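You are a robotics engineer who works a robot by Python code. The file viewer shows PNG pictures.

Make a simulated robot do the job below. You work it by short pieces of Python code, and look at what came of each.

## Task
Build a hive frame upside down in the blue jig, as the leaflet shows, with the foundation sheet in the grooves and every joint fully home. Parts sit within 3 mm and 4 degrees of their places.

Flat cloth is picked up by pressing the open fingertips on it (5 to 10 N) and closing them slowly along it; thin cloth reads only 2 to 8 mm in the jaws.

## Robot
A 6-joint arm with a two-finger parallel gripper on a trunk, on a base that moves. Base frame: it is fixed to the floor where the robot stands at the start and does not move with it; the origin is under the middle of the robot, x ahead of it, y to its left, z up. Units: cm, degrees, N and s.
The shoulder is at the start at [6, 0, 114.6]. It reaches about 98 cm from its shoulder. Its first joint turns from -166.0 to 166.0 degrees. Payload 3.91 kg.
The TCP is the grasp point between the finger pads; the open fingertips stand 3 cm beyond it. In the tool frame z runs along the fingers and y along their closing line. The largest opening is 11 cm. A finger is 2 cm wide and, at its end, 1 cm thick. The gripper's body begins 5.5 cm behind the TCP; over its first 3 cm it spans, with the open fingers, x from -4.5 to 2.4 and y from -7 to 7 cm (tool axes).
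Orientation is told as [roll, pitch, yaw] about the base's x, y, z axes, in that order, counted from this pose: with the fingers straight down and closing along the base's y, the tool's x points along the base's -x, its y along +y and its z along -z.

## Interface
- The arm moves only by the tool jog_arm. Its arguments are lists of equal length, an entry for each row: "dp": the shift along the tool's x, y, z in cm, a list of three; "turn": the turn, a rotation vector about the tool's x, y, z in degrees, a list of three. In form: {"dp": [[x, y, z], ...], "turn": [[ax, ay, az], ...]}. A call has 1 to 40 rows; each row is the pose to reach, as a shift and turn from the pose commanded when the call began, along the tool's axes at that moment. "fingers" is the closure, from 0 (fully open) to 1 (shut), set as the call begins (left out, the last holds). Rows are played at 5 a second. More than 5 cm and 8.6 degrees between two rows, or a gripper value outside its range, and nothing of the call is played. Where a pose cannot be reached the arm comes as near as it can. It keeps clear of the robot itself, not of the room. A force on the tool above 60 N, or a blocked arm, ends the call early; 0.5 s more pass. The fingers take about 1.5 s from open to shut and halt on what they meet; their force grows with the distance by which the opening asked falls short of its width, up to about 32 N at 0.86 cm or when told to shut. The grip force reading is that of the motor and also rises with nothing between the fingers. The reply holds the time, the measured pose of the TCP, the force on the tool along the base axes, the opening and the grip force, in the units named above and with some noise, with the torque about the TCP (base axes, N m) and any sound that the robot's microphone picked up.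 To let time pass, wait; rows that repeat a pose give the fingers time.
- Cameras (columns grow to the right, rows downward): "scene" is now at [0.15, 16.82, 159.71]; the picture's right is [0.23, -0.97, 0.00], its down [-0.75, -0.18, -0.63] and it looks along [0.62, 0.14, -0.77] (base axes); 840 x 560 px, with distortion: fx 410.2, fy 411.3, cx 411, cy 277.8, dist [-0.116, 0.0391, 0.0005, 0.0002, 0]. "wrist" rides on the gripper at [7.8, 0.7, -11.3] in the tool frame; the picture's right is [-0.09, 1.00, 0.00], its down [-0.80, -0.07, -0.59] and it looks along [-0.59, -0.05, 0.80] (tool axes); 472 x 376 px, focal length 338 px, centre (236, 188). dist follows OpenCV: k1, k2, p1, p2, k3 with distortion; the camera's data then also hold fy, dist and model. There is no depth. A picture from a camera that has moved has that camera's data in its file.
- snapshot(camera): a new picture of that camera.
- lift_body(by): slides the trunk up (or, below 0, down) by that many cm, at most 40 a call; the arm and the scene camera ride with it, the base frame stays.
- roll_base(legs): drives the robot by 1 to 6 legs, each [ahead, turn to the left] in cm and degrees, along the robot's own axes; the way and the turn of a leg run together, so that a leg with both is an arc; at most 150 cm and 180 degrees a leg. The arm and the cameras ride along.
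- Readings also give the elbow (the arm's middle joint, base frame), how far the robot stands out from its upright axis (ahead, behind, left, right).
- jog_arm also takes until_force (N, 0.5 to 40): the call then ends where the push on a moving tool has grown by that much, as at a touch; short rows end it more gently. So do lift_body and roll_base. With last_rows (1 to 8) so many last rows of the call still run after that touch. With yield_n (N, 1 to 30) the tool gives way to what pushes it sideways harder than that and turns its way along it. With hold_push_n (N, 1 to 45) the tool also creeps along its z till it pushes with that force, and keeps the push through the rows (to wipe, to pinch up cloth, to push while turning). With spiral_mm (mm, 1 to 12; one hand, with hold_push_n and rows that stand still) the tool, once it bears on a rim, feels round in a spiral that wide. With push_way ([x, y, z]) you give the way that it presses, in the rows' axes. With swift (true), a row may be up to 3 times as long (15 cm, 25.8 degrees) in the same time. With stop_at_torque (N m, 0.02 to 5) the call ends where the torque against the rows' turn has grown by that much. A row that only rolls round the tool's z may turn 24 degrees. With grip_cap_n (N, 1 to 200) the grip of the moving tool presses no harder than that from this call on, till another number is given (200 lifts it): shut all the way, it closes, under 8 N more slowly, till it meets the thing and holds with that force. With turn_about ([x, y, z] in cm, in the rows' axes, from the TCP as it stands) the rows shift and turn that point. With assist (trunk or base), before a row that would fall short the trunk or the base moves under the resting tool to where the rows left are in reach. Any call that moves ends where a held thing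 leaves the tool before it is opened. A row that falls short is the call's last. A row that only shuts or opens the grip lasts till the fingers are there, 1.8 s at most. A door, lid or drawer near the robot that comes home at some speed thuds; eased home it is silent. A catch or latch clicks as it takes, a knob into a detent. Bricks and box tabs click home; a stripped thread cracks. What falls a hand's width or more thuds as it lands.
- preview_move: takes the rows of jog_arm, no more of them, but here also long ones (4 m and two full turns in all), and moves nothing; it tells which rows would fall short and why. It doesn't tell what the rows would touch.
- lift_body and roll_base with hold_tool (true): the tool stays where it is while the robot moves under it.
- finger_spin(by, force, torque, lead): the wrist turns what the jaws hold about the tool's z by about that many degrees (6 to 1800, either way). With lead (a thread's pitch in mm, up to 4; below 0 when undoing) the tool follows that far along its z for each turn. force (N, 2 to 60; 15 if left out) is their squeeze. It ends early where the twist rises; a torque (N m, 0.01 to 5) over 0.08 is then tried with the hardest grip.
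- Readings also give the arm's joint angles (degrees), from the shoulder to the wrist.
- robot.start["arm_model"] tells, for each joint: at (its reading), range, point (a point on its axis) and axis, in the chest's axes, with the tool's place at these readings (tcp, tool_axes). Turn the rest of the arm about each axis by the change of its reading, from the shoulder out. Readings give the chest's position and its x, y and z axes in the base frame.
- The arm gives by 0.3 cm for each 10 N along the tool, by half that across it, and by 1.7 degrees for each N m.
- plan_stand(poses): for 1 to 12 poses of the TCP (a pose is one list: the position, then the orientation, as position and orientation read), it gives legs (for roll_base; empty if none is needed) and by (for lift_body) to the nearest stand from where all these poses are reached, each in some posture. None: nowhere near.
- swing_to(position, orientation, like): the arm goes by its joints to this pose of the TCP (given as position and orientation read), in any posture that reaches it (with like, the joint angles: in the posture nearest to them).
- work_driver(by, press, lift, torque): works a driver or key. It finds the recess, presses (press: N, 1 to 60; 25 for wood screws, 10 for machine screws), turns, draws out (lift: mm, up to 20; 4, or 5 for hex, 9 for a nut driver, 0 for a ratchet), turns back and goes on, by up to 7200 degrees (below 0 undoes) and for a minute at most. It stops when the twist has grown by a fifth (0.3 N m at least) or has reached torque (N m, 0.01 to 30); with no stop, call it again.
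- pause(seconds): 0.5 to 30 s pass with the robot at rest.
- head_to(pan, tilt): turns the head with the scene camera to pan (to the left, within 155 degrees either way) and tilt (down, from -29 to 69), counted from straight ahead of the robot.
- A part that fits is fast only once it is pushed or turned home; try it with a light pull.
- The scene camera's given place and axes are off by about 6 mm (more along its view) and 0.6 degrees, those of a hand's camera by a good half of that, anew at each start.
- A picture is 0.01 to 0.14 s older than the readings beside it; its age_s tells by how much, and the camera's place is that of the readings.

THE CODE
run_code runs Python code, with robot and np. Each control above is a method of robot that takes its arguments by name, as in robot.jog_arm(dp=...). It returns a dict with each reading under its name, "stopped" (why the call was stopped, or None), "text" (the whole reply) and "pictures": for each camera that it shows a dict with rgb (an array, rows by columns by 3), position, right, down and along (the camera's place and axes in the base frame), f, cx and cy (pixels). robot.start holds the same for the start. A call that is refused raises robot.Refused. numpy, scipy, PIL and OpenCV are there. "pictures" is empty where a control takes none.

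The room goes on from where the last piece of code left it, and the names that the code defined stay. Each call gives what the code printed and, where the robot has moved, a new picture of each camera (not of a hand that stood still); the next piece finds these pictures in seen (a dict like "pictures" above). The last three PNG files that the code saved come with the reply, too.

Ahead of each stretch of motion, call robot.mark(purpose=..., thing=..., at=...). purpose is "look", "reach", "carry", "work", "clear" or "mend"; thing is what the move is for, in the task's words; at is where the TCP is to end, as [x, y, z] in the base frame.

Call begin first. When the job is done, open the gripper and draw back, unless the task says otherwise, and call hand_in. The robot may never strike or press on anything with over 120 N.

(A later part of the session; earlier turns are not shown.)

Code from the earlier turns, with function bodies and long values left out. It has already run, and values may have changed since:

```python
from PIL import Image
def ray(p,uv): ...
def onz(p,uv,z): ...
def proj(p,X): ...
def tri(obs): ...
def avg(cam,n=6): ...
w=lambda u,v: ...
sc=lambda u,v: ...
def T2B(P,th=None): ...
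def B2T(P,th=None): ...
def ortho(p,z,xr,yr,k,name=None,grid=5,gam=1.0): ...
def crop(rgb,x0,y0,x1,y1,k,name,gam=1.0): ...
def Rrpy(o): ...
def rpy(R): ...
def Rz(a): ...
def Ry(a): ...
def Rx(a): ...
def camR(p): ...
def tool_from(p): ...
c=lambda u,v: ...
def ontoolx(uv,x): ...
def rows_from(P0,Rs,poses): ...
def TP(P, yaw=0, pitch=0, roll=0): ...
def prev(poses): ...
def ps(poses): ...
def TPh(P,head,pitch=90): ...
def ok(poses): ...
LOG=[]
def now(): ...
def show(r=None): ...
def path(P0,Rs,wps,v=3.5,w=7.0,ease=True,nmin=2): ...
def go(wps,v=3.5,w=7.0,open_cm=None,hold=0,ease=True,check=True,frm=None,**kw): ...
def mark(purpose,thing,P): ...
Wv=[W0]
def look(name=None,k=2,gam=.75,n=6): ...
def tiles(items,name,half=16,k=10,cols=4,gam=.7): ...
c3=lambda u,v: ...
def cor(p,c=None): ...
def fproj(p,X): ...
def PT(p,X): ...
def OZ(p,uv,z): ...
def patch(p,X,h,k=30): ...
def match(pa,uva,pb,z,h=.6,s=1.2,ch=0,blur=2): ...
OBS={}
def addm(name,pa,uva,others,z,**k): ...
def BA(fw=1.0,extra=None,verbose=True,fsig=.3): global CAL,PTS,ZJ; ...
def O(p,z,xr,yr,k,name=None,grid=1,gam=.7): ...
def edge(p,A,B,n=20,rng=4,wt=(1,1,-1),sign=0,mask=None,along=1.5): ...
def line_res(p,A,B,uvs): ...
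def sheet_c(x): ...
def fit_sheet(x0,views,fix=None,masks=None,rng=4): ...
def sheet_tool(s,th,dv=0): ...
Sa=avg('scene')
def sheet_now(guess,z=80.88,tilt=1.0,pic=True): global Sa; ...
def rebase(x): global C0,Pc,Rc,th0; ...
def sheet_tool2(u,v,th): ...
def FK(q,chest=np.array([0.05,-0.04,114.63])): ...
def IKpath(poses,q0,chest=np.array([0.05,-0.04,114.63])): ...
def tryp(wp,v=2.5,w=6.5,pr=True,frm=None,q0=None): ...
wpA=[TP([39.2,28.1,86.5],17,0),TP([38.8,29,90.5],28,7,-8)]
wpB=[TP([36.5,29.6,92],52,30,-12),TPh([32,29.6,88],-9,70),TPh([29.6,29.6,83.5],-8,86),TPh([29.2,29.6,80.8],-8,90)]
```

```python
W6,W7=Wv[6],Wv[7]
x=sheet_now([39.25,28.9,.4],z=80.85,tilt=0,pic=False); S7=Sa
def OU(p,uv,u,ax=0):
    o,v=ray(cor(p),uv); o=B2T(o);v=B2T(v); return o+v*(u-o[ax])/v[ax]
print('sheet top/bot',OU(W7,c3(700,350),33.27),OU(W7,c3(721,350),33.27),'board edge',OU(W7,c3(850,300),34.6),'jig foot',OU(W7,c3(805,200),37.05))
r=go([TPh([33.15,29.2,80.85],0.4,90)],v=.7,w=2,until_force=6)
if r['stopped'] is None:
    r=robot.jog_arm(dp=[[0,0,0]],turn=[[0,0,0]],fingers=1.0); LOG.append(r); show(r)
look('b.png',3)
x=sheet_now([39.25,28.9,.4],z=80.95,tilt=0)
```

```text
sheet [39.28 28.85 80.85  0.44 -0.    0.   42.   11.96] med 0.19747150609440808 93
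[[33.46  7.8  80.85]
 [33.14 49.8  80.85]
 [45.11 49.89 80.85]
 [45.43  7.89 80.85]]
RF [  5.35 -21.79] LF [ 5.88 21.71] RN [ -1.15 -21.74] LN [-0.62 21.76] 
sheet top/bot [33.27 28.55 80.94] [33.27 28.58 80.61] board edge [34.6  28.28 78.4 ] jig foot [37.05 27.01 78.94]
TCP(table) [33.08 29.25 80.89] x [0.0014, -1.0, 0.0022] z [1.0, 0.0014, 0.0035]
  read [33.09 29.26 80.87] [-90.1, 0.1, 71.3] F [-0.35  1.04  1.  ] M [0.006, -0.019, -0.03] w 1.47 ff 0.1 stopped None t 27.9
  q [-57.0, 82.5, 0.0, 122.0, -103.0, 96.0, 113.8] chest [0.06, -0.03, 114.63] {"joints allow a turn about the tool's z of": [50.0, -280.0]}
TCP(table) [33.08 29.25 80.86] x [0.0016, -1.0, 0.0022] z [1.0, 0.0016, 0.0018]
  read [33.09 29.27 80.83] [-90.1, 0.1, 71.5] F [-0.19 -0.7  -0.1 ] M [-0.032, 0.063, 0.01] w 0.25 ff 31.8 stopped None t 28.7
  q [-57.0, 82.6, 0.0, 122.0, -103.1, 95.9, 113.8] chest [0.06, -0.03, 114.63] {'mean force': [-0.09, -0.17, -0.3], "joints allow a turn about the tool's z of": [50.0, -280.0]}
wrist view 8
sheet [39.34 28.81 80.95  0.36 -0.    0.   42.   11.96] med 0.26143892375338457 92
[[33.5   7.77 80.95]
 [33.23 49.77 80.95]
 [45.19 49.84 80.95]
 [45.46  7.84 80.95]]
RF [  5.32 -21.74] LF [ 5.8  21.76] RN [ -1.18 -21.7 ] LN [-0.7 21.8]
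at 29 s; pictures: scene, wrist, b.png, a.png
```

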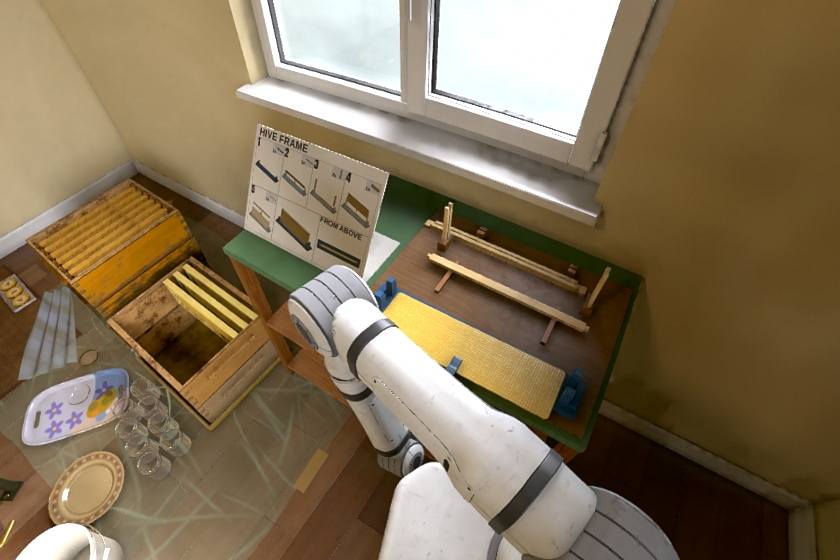

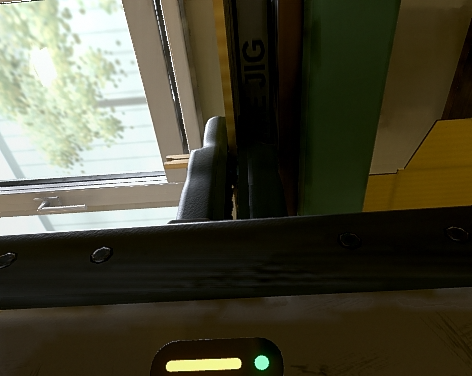

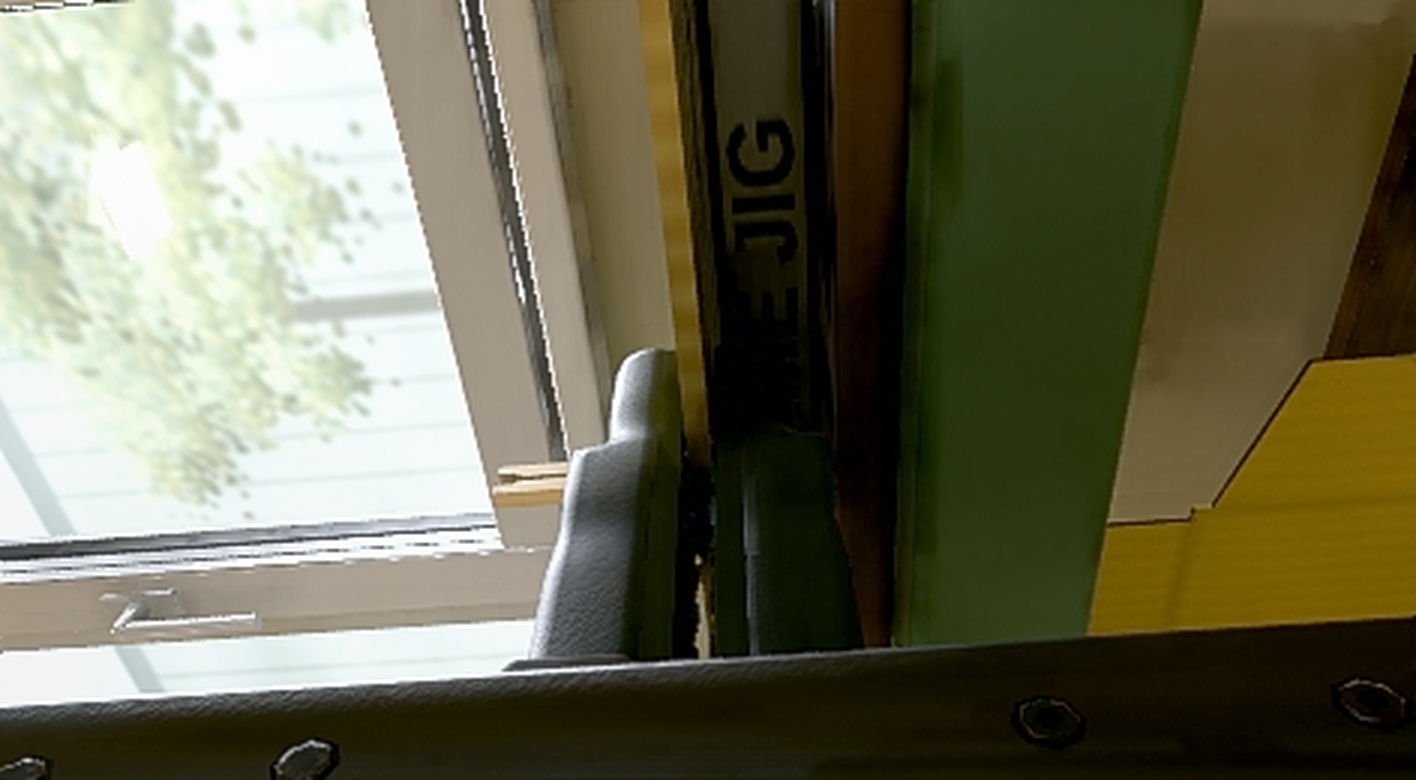

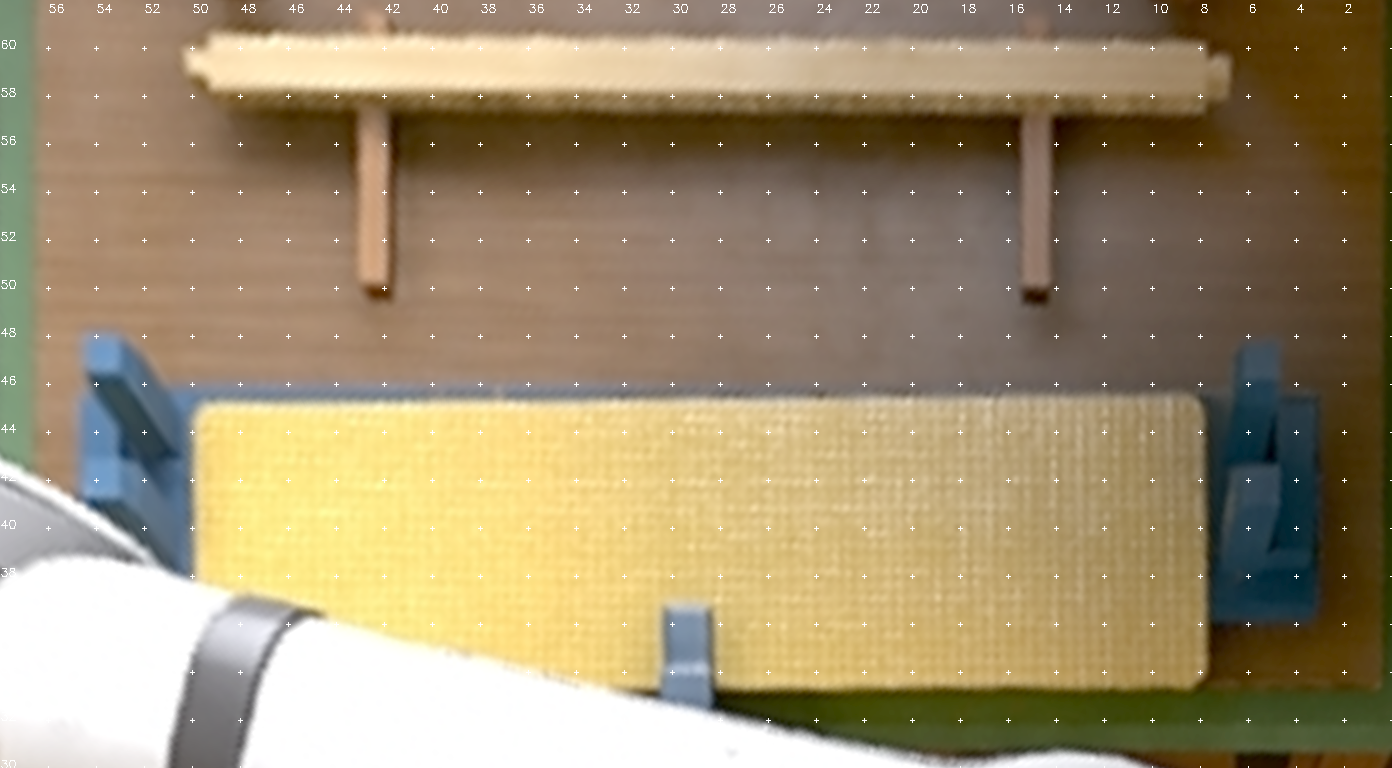

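```python
W8=Wv[8]
Pg,Rg=now(); SH_in=(Rg.T@(T2B(sheet_c([39.31,28.83,80.87,0.38,0,0,42,11.96]))-Pg).T).T; print(SH_in)
def uz(obs):
    A=[];b=[]
    for p,uv in obs:
        o,v=ray(cor(p),uv); o=B2T(o);v=B2T(v); n=np.array([-v[2],v[0]]); n/=np.linalg.norm(n); A.append(n); b.append(n@o[[0,2]])
    return np.linalg.lstsq(np.array(A),np.array(b),rcond=None)[0]
print('sill top edge',uz([(S7,(596,217)),(W7,c3(520,250))]),uz([(S7,(596,217)),(W6,c3(350,310))]))
print('wall/sill under',uz([(W7,c3(585,230)),(W6,c3(400,260))]))
print('table back',OZ(S7,(643,276),78.3),OZ(S7,(420,185),78.3))
print('left side bar near prong top',tri([(cor(S7),(446.3,206.8)),(cor(W8),c3(494,493))]), B2T(tri([(cor(S7),(446.3,206.8)),(cor(W8),c3(494,493))])[0]),B2T(tri([(cor(S7),(450.3,202.5)),(cor(W8),c3(499,472))])[0]))
O(S7,80.55,(60,80),(2,24),50,'a.png',1);O(S7,80.55,(60,80),(37,59),50,'b.png',1);
crop(W6['rgb'],130,130,290,230,7,'c.png',.7)
```

```text
[[ 21.46   0.04   0.35]
 [-20.54  -0.05   0.14]
 [-20.6   -0.03  12.1 ]
 [ 21.4    0.06  12.31]]
sill top edge [81.74 93.66] [82.51 93.07]
wall/sill under [82.8  89.62]
table back [85.53 -1.9  78.3 ] [86.15 68.31 78.3 ]
left side bar near prong top (array([77.53, 25.17, 93.39]), [0.01, 0.01]) [65.32 48.75 93.39] [67.22 48.66 93.44]
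at 29 s; pictures: a.png, b.png, c.png
```

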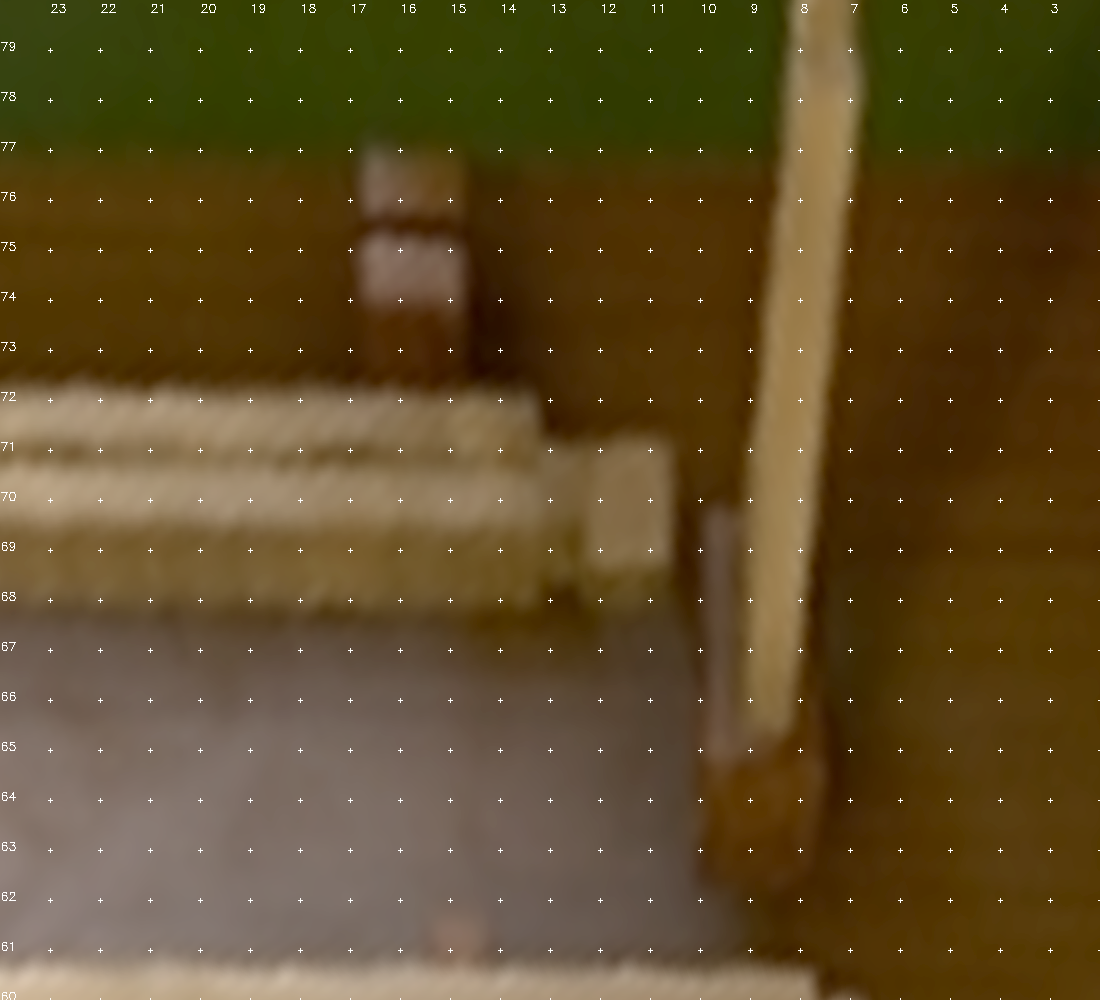

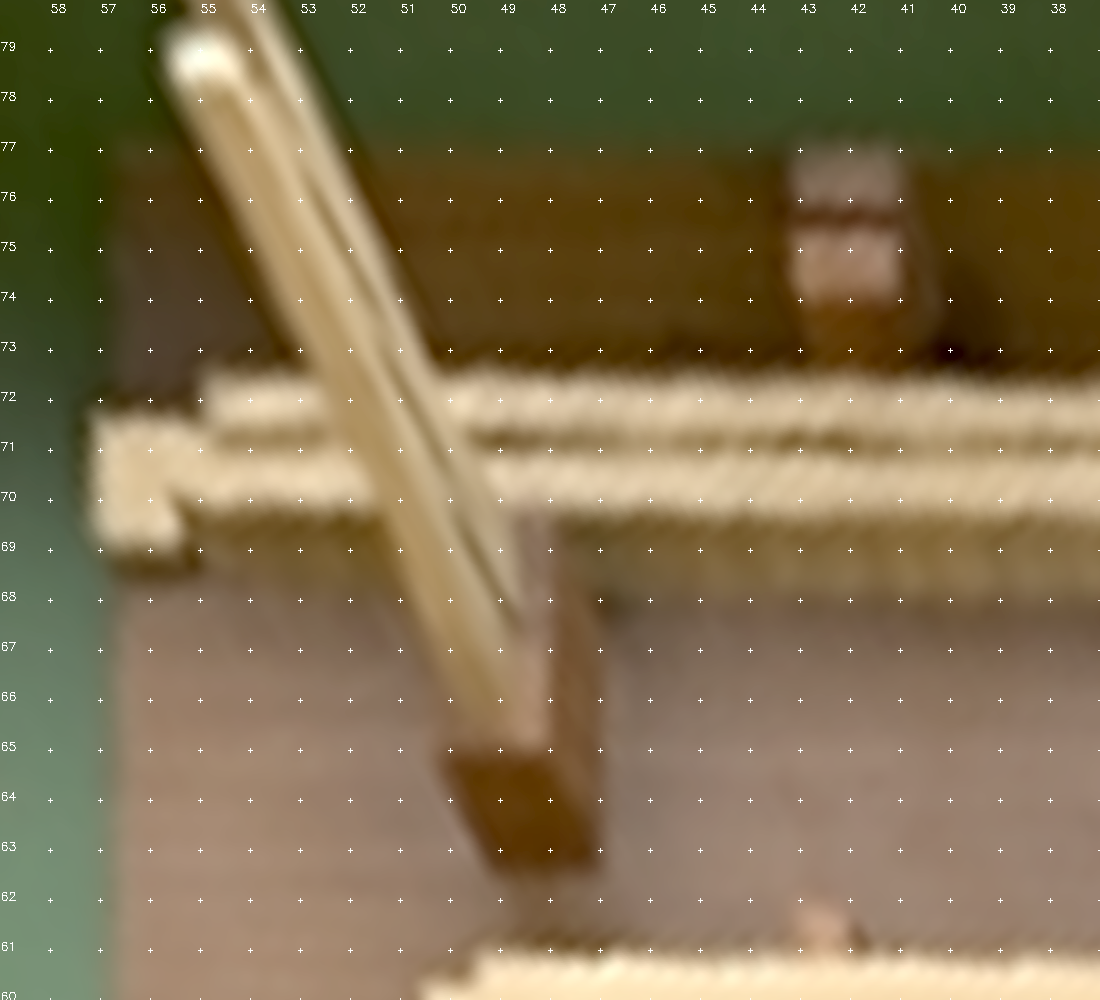

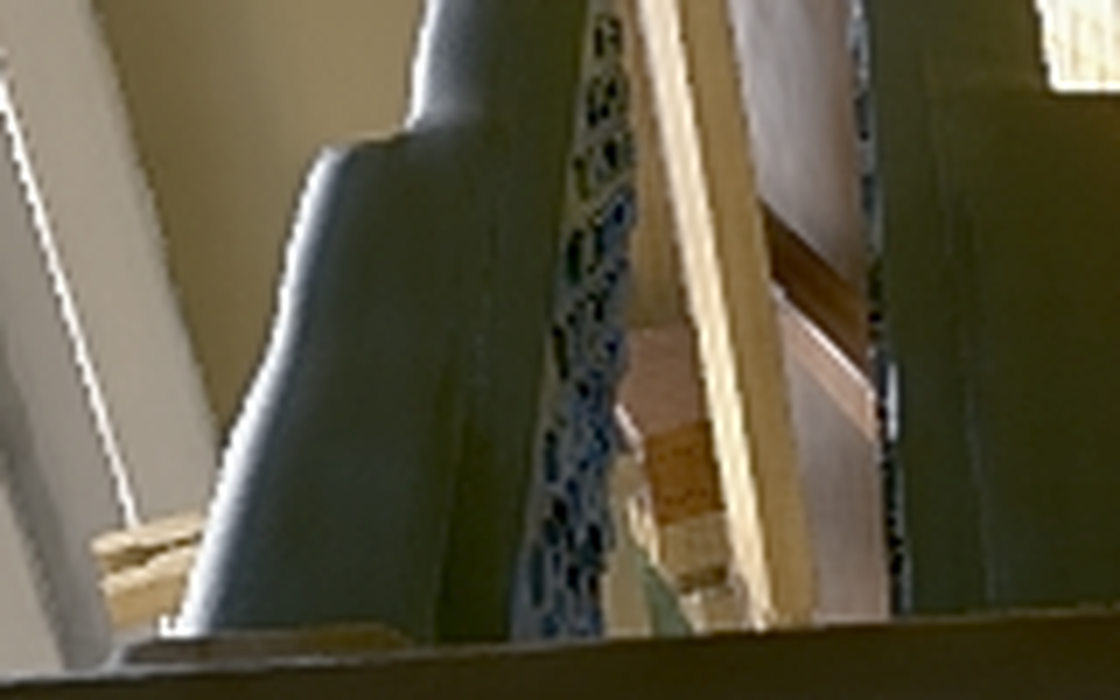

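```python
wp=[TPh([33.1,29.25,85],0.2,90),TPh([33.3,29.3,89.5],0,90),TPh([38,30,98],-2,66),TP([45,31,104.5],90,30),TP([51,31,107.5],90,0)]
P,R=now(); ps_=path(P,R,wp,v=2.2,w=5.5)
Q=IKpath(ps_,LOG[-1]['joint angles'])
for (a,b),q in zip(ps_,Q):
    Cn=B2T(a+SH_in@b.T); print(B2T(a),np.round(q),'low',Cn[:,2].min().round(1),'maxu',Cn[:,0].max().round(1))
assert np.abs(np.diff(Q,axis=0)).max()<20
mark('carry','foundation sheet',[75,10,90.8])
r=go(wp,v=2.2,w=5.5); look('a.png',3)
```

```text
[33.08 29.25 81.39] [ -57.   82.    0.  123. -103.   96.  114.] low 81.4 maxu 45.4
[33.09 29.25 82.97] [ -57.   80.    0.  125. -103.   96.  114.] low 82.9 maxu 45.5
[33.1  29.25 85.13] [ -57.   76.    0.  128. -103.   96.  113.] low 85.1 maxu 45.5
[33.16 29.27 87.28] [ -57.   73.    0.  130. -103.   96.  113.] low 87.2 maxu 45.5
[33.29 29.3  89.43] [ -57.   70.    0.  133. -103.   95.  112.] low 89.4 maxu 45.6
[33.78 29.38 91.5 ] [ -56.   63.    0.  136. -106.   90.  109.] low 90.3 maxu 46.0
[34.71 29.52 93.43] [ -54.   56.    0.  139. -109.   85.  105.] low 91.2 maxu 46.9
[35.88 29.69 95.24] [ -51.   50.    0.  141. -111.   79.  100.] low 92.0 maxu 48.0
[37.16 29.88 96.94] [ -48.   43.    0.  141. -113.   72.   94.] low 92.6 maxu 49.1
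[38.29 30.04 98.37] [ -45.   37.    0.  141. -114.   64.   89.] low 93.0 maxu 49.9
[39.34 30.22 99.58] [ -42.   32.    0.  140. -113.   56.   82.] low 93.2 maxu 50.3
[ 40.38  30.42 100.7 ] [ -39.   28.    0.  139. -111.   48.   75.] low 93.4 maxu 50.6
[ 41.42  30.62 101.71] [ -36.   25.    0.  137. -107.   40.   66.] low 93.5 maxu 50.8
[ 42.46  30.79 102.63] [-33.  23.   0. 134. -99.  33.  55.] low 93.6 maxu 51.0
[ 43.51  30.92 103.46] [-30.  21.   0. 131. -87.  28.  40.] low 93.7 maxu 51.1
[ 44.57  30.99 104.21] [-27.  20.   0. 128. -70.  24.  20.] low 93.8 maxu 51.1
[ 45.63  31.   104.9 ] [-25.  20.   0. 124. -50.  24.  -2.] low 93.9 maxu 51.1
[ 46.7   31.   105.54] [-22.  21.   0. 119. -32.  27. -22.] low 94.1 maxu 51.1
[ 47.77  31.   106.13] [-20.  22.   0. 115. -19.  32. -36.] low 94.3 maxu 51.1
[ 48.85  31.   106.66] [-18.  24.   0. 110. -10.  38. -46.] low 94.5 maxu 51.1
[ 49.93  31.   107.12] [-16.  26.   0. 105.  -4.  45. -53.] low 94.9 maxu 51.1
[ 50.73  31.   107.41] [-14.  28.  -0. 101.  -1.  50. -56.] low 95.1 maxu 51.0
[ 51.   31.  107.5] [-14.  29.  -0. 100.  -0.  52. -57.] low 95.2 maxu 51.1
Traceback (most recent call last):
  File "code28", line 7, in <module>
    assert np.abs(np.diff(Q,axis=0)).max()<20
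           ^^^^^^^^^^^^^^^^^^^^^^^^^^^^^^^^^^
AssertionError
at 29 s; pictures: none, as the robot has not moved
```

```python
wp=[TPh([33.1,29.25,85],0.2,90),TPh([33.3,29.3,89.5],0,90),TPh([38,30,98],-5,66),TP([45,31,104.5],90,30,-7),TP([51,31,107.5],90,0)]
tryp(wp,2.2,5.0,pr=False)
mark('carry','foundation sheet',[75,10,90.8])
r=go(wp,v=2.2,w=5.0); look('a.png',3)
```

```text
25 maxstep [ 2.6   6.38  0.    4.01 12.59  6.52 15.03]
every row is in reach
TCP(table) [ 50.96  31.14 107.5 ] x [0.0078, -1.0, 0.0] z [0.0032, -0.0, -1.0]
  read [ 50.93  31.14 107.34] [-0.2, 0.1, 71.8] F [-0.54 -0.29 -1.9 ] M [0.0, 0.0, -0.01] w 0.26 ff 31.5 stopped None t 34.1
  q [-14.0, 28.5, 0.0, 99.9, -0.1, 51.4, -57.6] chest [0.09, -0.02, 114.63] {"joints allow a turn about the tool's z of": [230.0, -110.0]}
wrist view 9
at 34 s; pictures: scene, wrist, a.png
```

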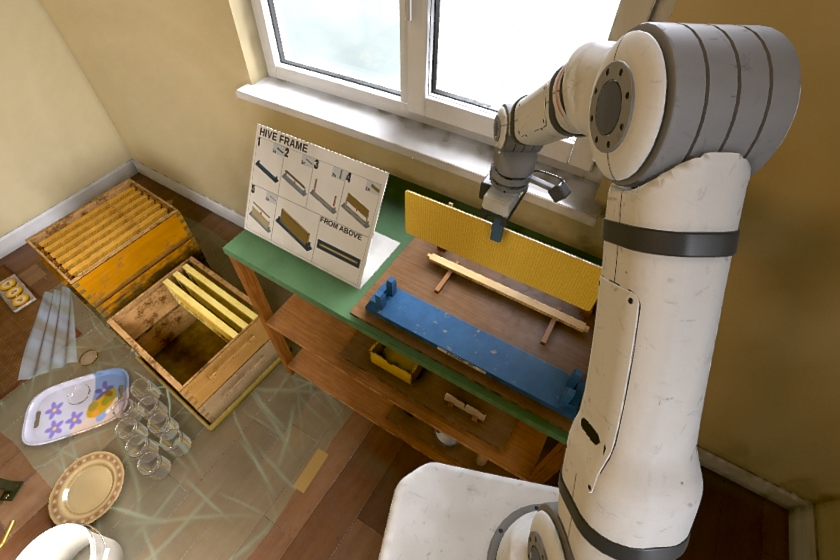

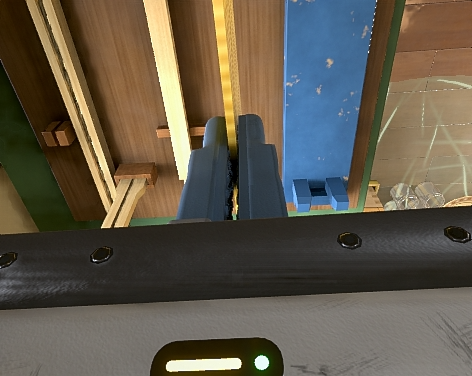

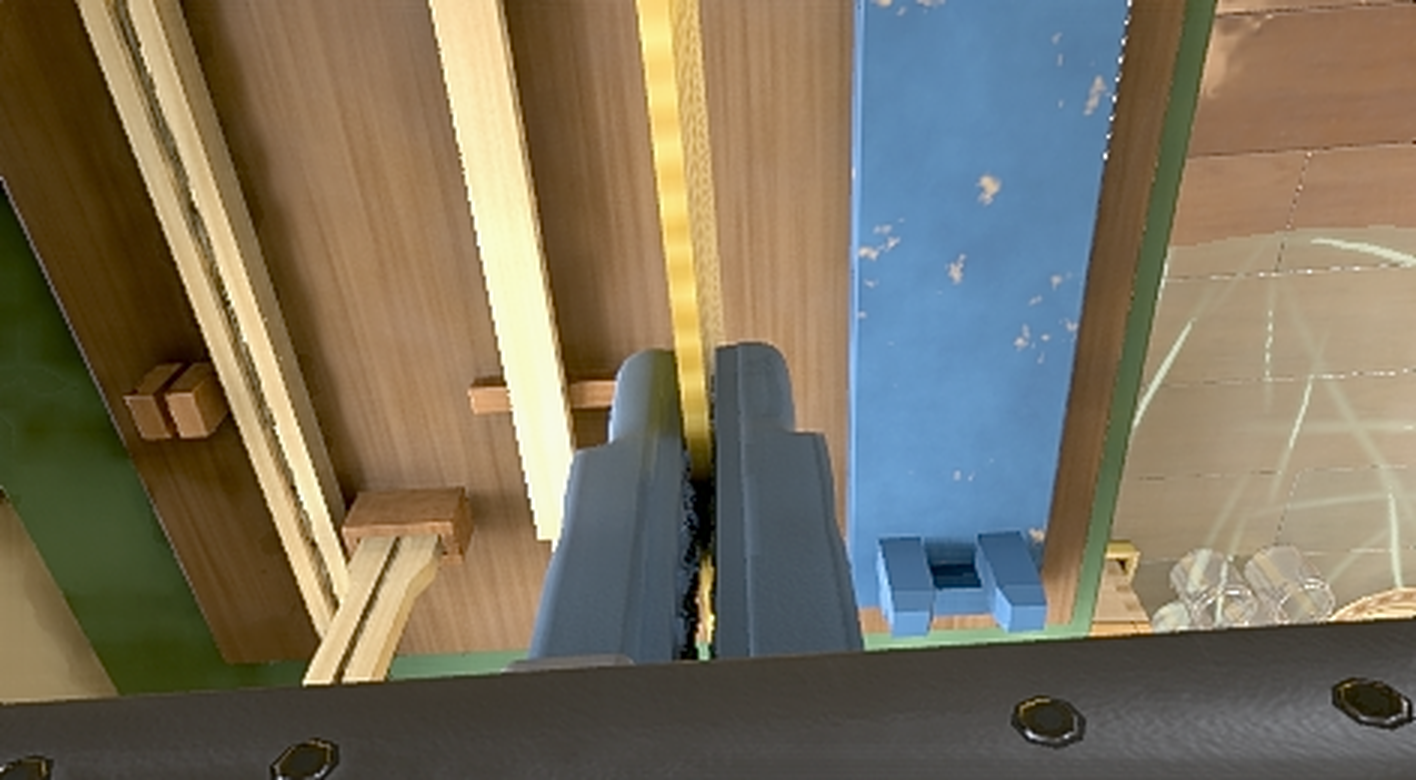

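```python
W9=Wv[9]; S9=avg('scene',8)
def addto(name,pb,h=.5,s=.6,ref=0):
    pa,uva=OBS[name][ref]; uv,sco,d=match(pa,uva,pb,PTS[name][2],h=h,s=s); print(name,uv,round(sco,2),d)
    if sco>.8: OBS[name].append((pb,uv))
for n in('j_d','j_e','j_f','j_g','j_h','j_i'): addto(n,W9)
BA(.7)
r=go([TP([63,22,108.5],90),TP([74.3,15,107],90)],v=3,w=5); look('a.png',3)
```

```text
j_d [351.63  12.52] 0.99 [-0.23  0.38]
j_e [363.97  31.24] 0.99 [-0.23  0.41]
j_f [329.07  62.84] 0.99 [-0.22  0.41]
j_g [318.11  89.07] 0.99 [-0.22  0.41]
j_h [340.71 112.44] 0.99 [-0.22  0.46]
j_i [318.49 157.84] 0.99 [-0.22  0.5 ]
j_a [37.61 16.85 80.51] [ 0.1 -0.1  0.1  0.3 -0.2 -0.1 -0.   0. ]
j_b [38.29 21.54 80.51] [ 0.1  0.  -0.1 -0.1  0.2 -0.1]
j_c [39.73 26.95 80.51] [ 0.1  0.1 -0.1 -0.1 -0.1 -0. ]
j_d [39.22 30.56 80.51] [ 0.1  0.  -0.1 -0.3 -0.2 -0. ]
j_e [37.73 32.42 80.51] [ 0.2  0.1 -0.1 -0.3 -0.1  0.1 -0.2 -0.1]
j_f [41.06 35.39 80.51] [ 0.2  0.1 -0.1 -0.2  0.   0.1 -0.1 -0. ]
j_g [42.05 38.27 80.51] [ 0.   0.1 -0.   0.1  0.1  0. ]
j_h [39.16 41.34 80.51] [ 0.1  0.1 -0.   0.   0.1 -0.1]
j_i [41.38 47.54 80.51] [ 0.   0.   0.1 -0.2  0.2  0. ]
j_j [37.3  12.16 80.51] [-0.1 -0.   0.3  0.4 -0.3 -0.1]
s_nr [37.75 13.15 81.  ] [-0.3 -0.4  0.   0.5  0.1 -0.  -0.3 -0. ]
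s_fr [48.45 10.67 81.55] [-0.1 -0.  -0.1 -0.1]
board [34.07  0.   78.68] [-0.  -0.  -0.  -0.1]
j_fr [45.5   2.91 80.51] [0.3 0.1 0.5 0.2]
fingers [ 0.85 -0.29  1.05  1.76 -0.51 -0.3  -1.06  0.67]
CAL [-0.64 -0.13  0.26 -0.05  0.47 -0.17 -0.19  0.07  0.49 -0.16 -0.07 -0.36 -0.1 ] ZJ 80.50971238606486 
sd [0.08 0.05 0.09 0.09 0.14 0.05 0.53 0.56 0.39 0.32 0.37 0.2  0.29 0.11] cost 9.52396632385679
TCP(table) [ 74.31  14.86 106.72] x [-0.0053, -1.0, -0.0026] z [-0.001, 0.0026, -1.0]
  read [ 74.17  14.91 106.68] [0.0, -0.2, 70.8] F [-0.34 -1.17  0.1 ] M [-0.013, 0.006, 0.04] w 0.26 ff 32.0 stopped None t 37.1
  q [8.1, 51.6, 0.0, 58.5, 0.2, 69.8, -79.1] chest [0.07, -0.04, 114.63] {"joints allow a turn about the tool's z of": [250.0, -90.0]}
wrist view 10
at 37 s; pictures: scene, wrist, a.png
```

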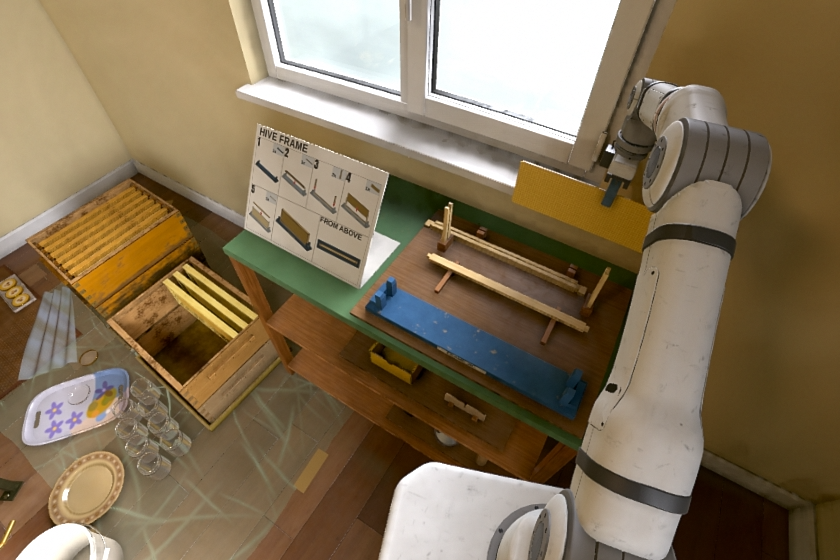

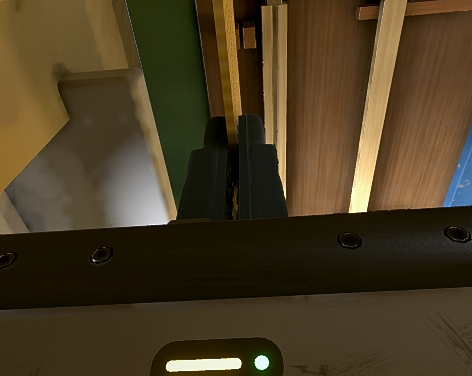

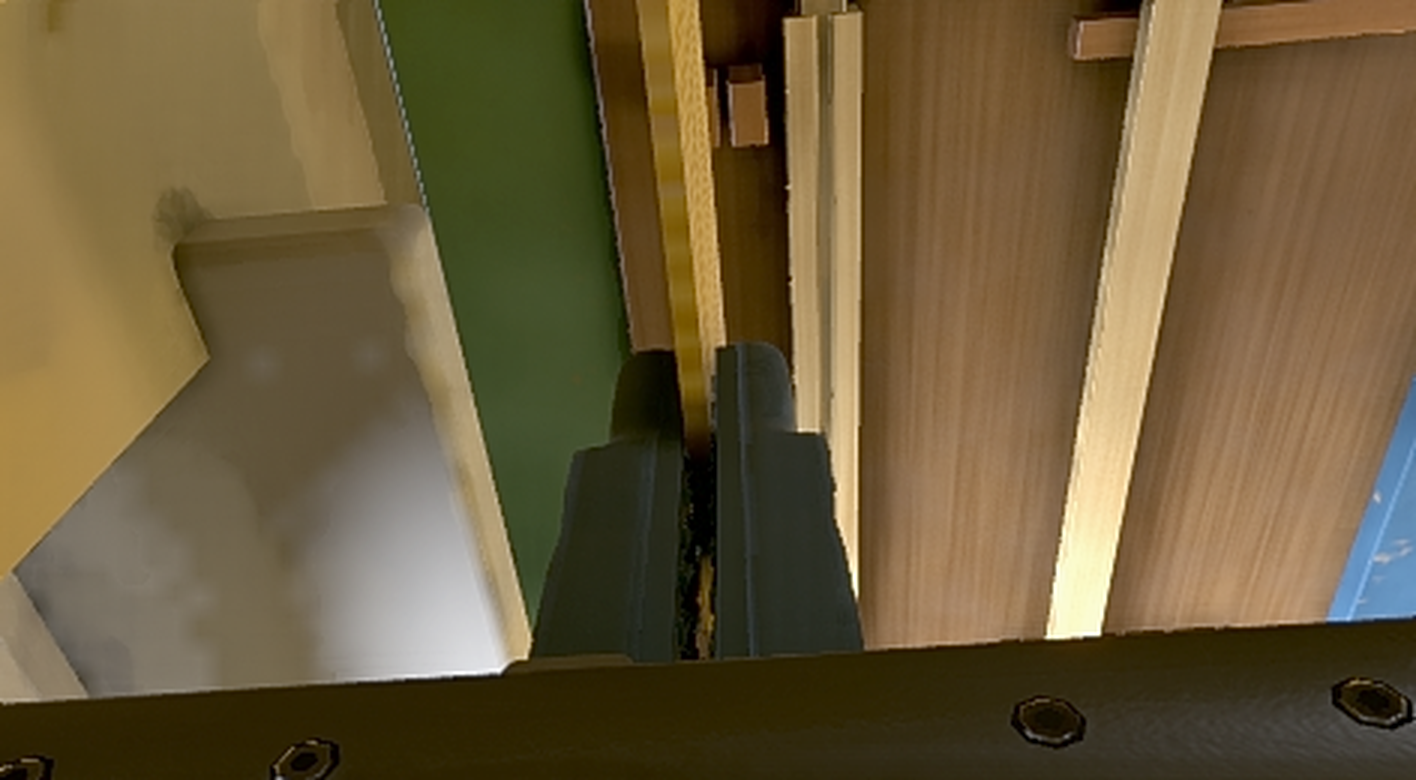

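```python
W10=Wv[10]; S10=avg('scene',8)
del OBS['s_fr'],OBS['s_nr']
z=81.0
Image.fromarray(np.hstack([O(W10,z,(66,78),(11,19),50),O(S10,z,(66,78),(11,19),50)])).save('a.png')
Image.fromarray(np.hstack([O(W9,z,(66,78),(38,46),50),O(S10,z,(66,78),(38,46),50)])).save('b.png')
crop(W10['rgb'],200,0,300,70,12,'c.png',.6)
```

```text
at 37 s; pictures: a.png, b.png, c.png
```

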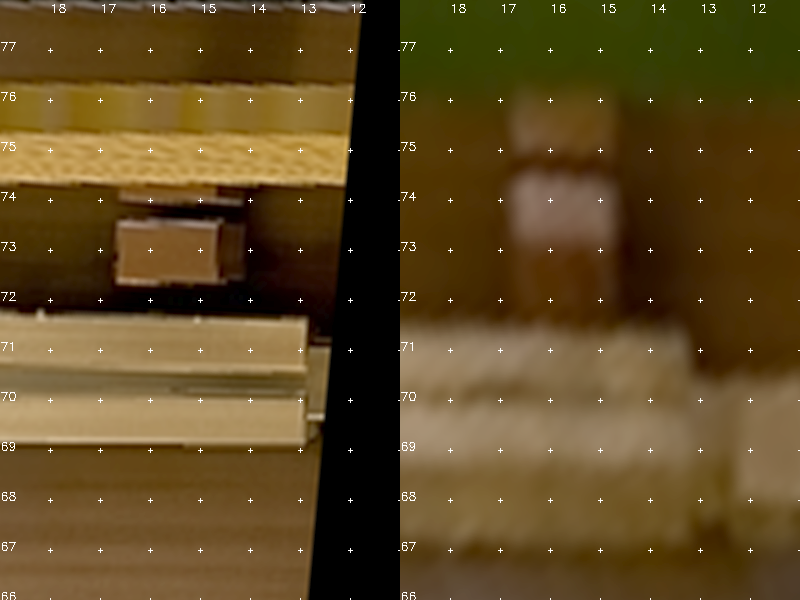

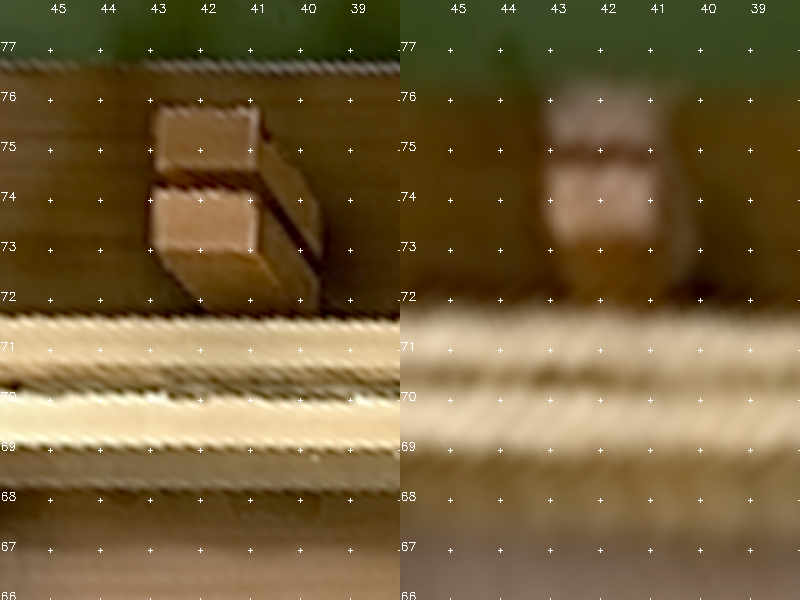

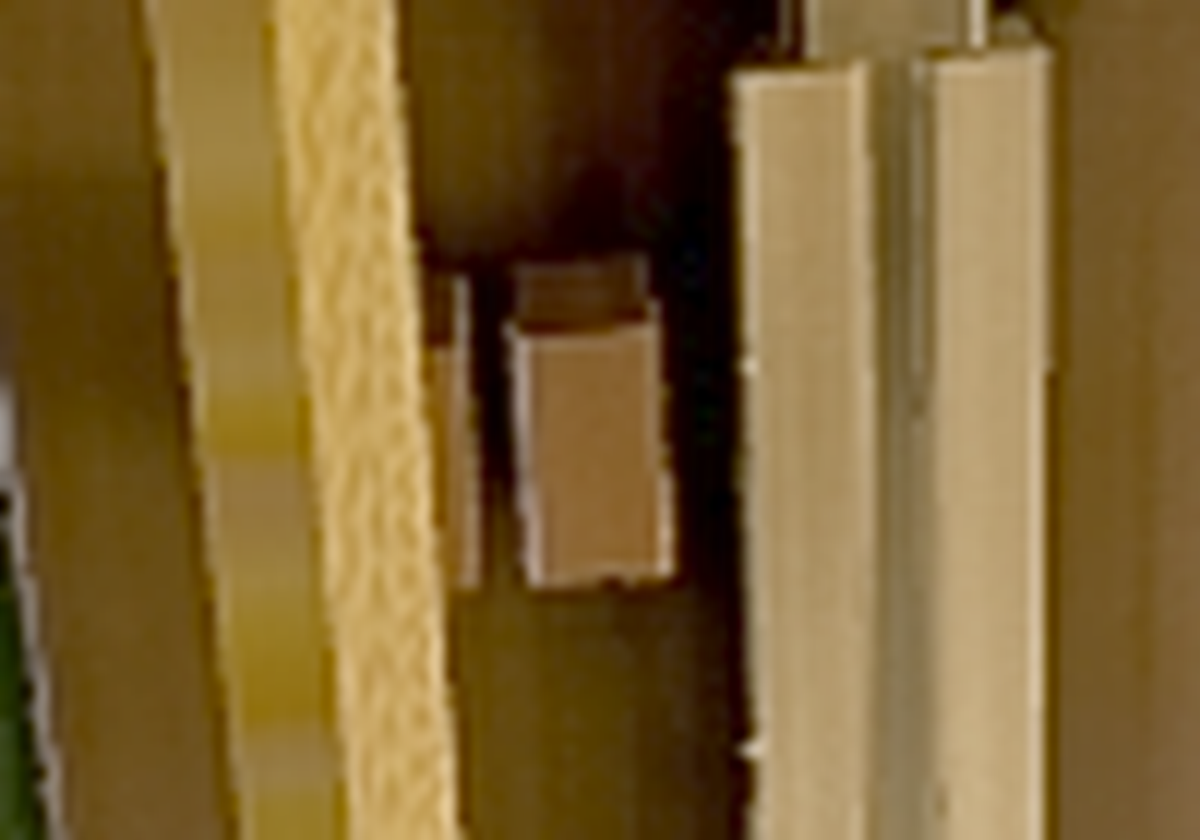

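```python
def intool(p,uv,ax,val):
    P,R=tool_from(p); o,v=ray(cor(p),uv); o=R.T@(o-P); v=R.T@v; return o+v*(val-o[ax])/v[ax]
cz=lambda x0,y0,k:(lambda u,v:(x0+(u+.5)/k-.5,y0+(v+.5)/k-.5))
c=cz(200,0,12)
print('sheet low near edge',intool(W10,c(398,20),2,12.2),intool(W10,c(455,800),2,12.2),'top edges',intool(W10,c(228,800),2,.24),intool(W10,c(340,800),2,.24))
r=go([TP([73.85,14,100],89.7),TP([73.78,13.3,94.9],89.7)],v=2,w=5); p=look()
crop(p['rgb'],190,40,300,130,10,'c.png',.6)
```

```text
sheet low near edge [ 4.34  0.2  12.2 ] [ 0.46  0.17 12.2 ] top edges [ 3.98 -0.22  0.24] [3.96 0.08 0.24]
TCP(table) [73.88 13.23 94.88] x [-0.0074, -1.0, -0.0023] z [-0.0008, 0.0023, -1.0]
  read [73.88 13.22 94.86] [0.0, -0.2, 70.8] F [ 0.25 -0.13 -0.7 ] M [0.019, -0.025, -0.01] w 0.26 ff 32.0 stopped None t 39.0
  q [9.4, 58.1, 0.0, 65.0, 0.2, 56.8, -80.4] chest [0.09, -0.04, 114.63] {"joints allow a turn about the tool's z of": [250.0, -90.0]}
wrist view 11
at 39 s; pictures: scene, wrist, c.png
```

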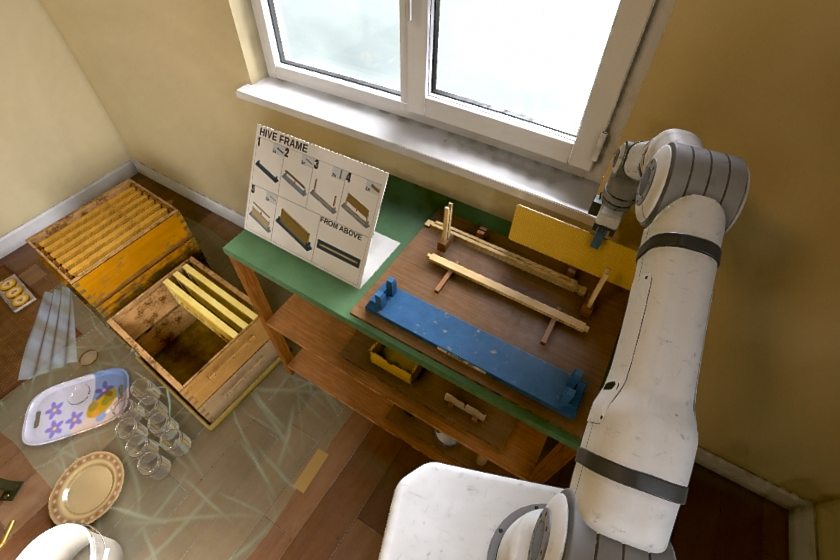

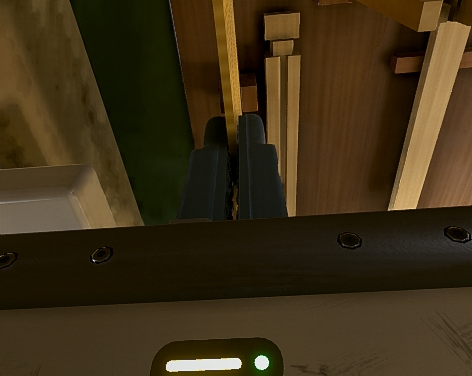

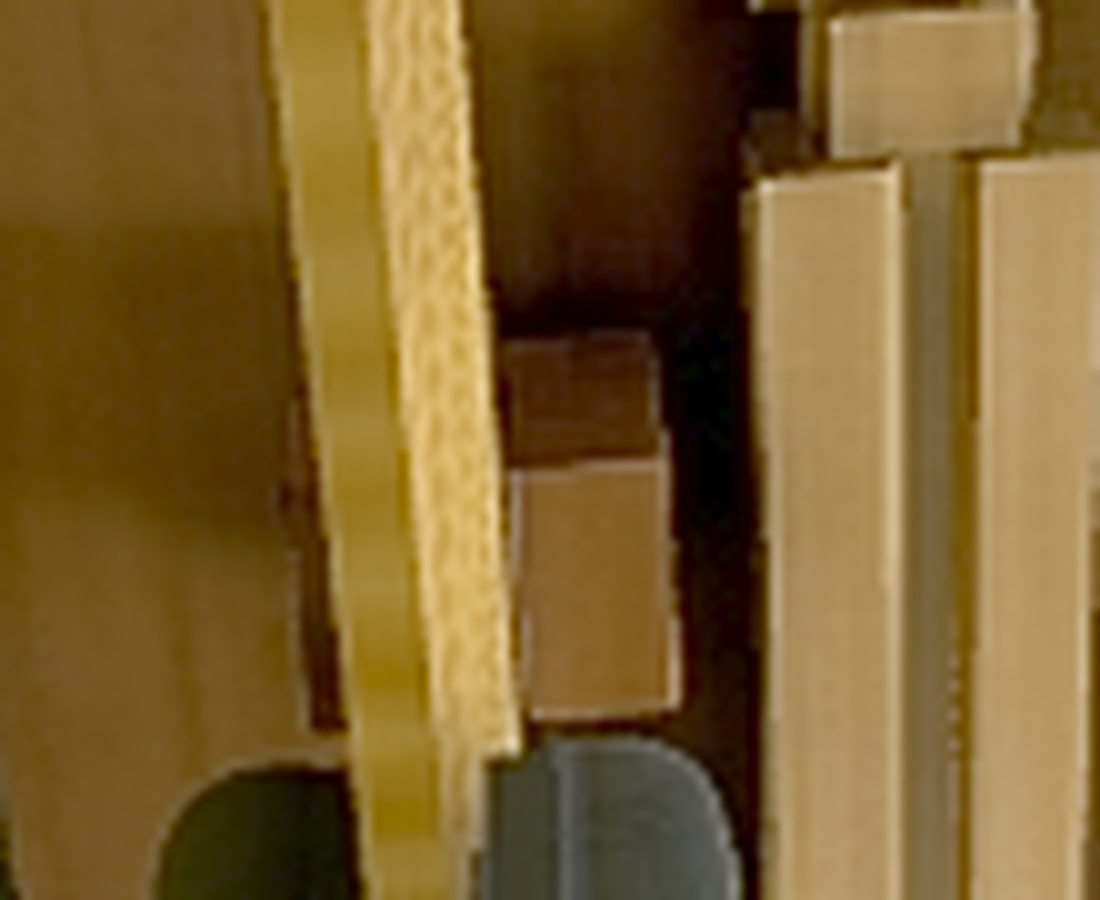

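```python
W11=Wv[11]
def rel(d,dR=None):
    P,R=now(); return P+T2B(d),(R if dR is None else dR@R)
r=go([rel([.03,0,-.8]),rel([.03,0,-2.2])],v=.25,until_force=3)
if r['stopped'] is None:
    r=go([rel([-.02,-3.0,-1.0]),rel([-.02,-3.5,-1.4]),rel([-.02,-3.5,-2.3])],v=.35,until_force=3)
p=look('a.png',3)
```

```text
TCP(table) [73.8  13.28 93.88] x [-0.006, -1.0, -0.0031] z [-0.0004, 0.0031, -1.0]
  read [73.71 13.31 93.79] [0.0, -0.2, 70.8] F [ 1.33  0.45 -0.8 ] M [-0.013, 0.038, 0.0] w 0.26 ff 31.5 stopped stopped in row 7: the force on the tool changed by as much as was asked; the commanded pose now lies on the row's line, as far along as the tool got t 40.9
  q [9.3, 58.9, 0.0, 65.1, 0.2, 56.0, -80.3] chest [0.07, -0.04, 114.63] {"joints allow a turn about the tool's z of": [250.0, -90.0], 'stopped in row 7': "the force on the tool changed by as much as was asked; the commanded pose now lies on the row's line, as far along as the tool got"}
wrist view 12
at 41 s; pictures: scene, wrist, a.png
```

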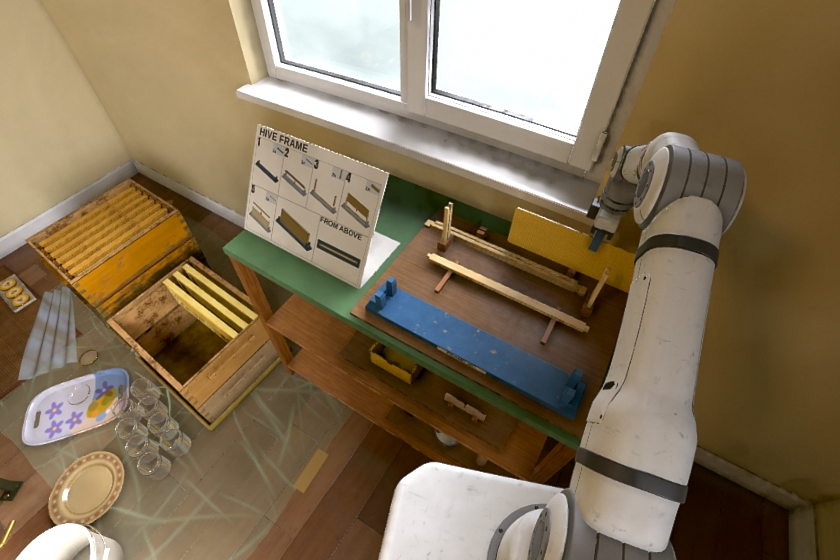

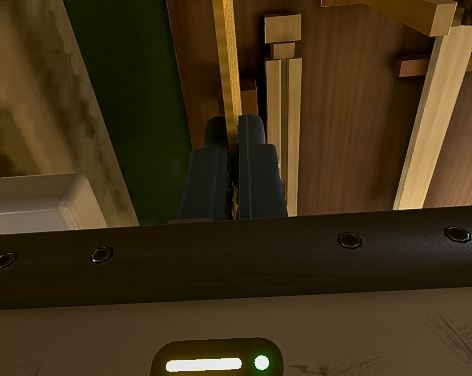

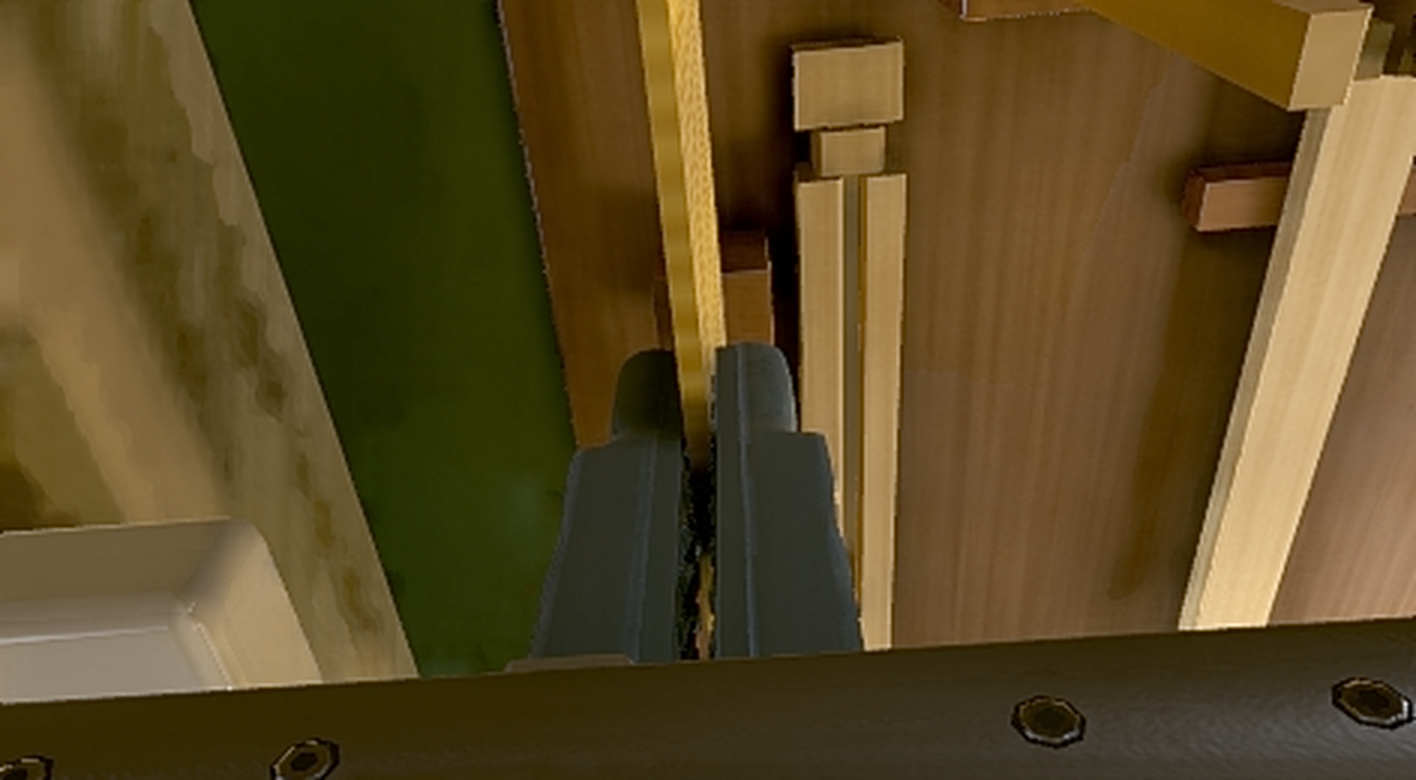

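```python
W12=Wv[12]
crop(W12['rgb'],205,65,275,125,14,'c.png',.55)
def prof(p,row,x0,x1,n=3):
    a=p['rgb'][row-n:row+n+1,x0:x1].astype(float).sum(2).mean(0); print(row,dict(zip(range(x0,x1),a.round().astype(int).tolist())))
prof(W12,102,214,264,1); prof(W11,102,214,264,1)
```

```text
102 {214: 90, 215: 83, 216: 86, 217: 96, 218: 41, 219: 45, 220: 45, 221: 44, 222: 41, 223: 99, 224: 246, 225: 209, 226: 208, 227: 211, 228: 208, 229: 209, 230: 210, 231: 191, 232: 294, 233: 412, 234: 374, 235: 391, 236: 420, 237: 374, 238: 372, 239: 375, 240: 428, 241: 168, 242: 108, 243: 125, 244: 124, 245: 127, 246: 122, 247: 120, 248: 121, 249: 123, 250: 127, 251: 124, 252: 125, 253: 125, 254: 128, 255: 140, 256: 160, 257: 83, 258: 11, 259: 10, 260: 8, 261: 5, 262: 5, 263: 3}
102 {214: 110, 215: 105, 216: 97, 217: 93, 218: 94, 219: 114, 220: 36, 221: 37, 222: 37, 223: 97, 224: 243, 225: 205, 226: 204, 227: 207, 228: 204, 229: 206, 230: 206, 231: 188, 232: 293, 233: 405, 234: 375, 235: 385, 236: 414, 237: 370, 238: 370, 239: 366, 240: 425, 241: 109, 242: 203, 243: 147, 244: 162, 245: 161, 246: 161, 247: 155, 248: 155, 249: 156, 250: 153, 251: 145, 252: 143, 253: 141, 254: 140, 255: 151, 256: 155, 257: 184, 258: 24, 259: 12, 260: 10, 261: 8, 262: 6, 263: 6}
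at 41 s; pictures: c.png
```

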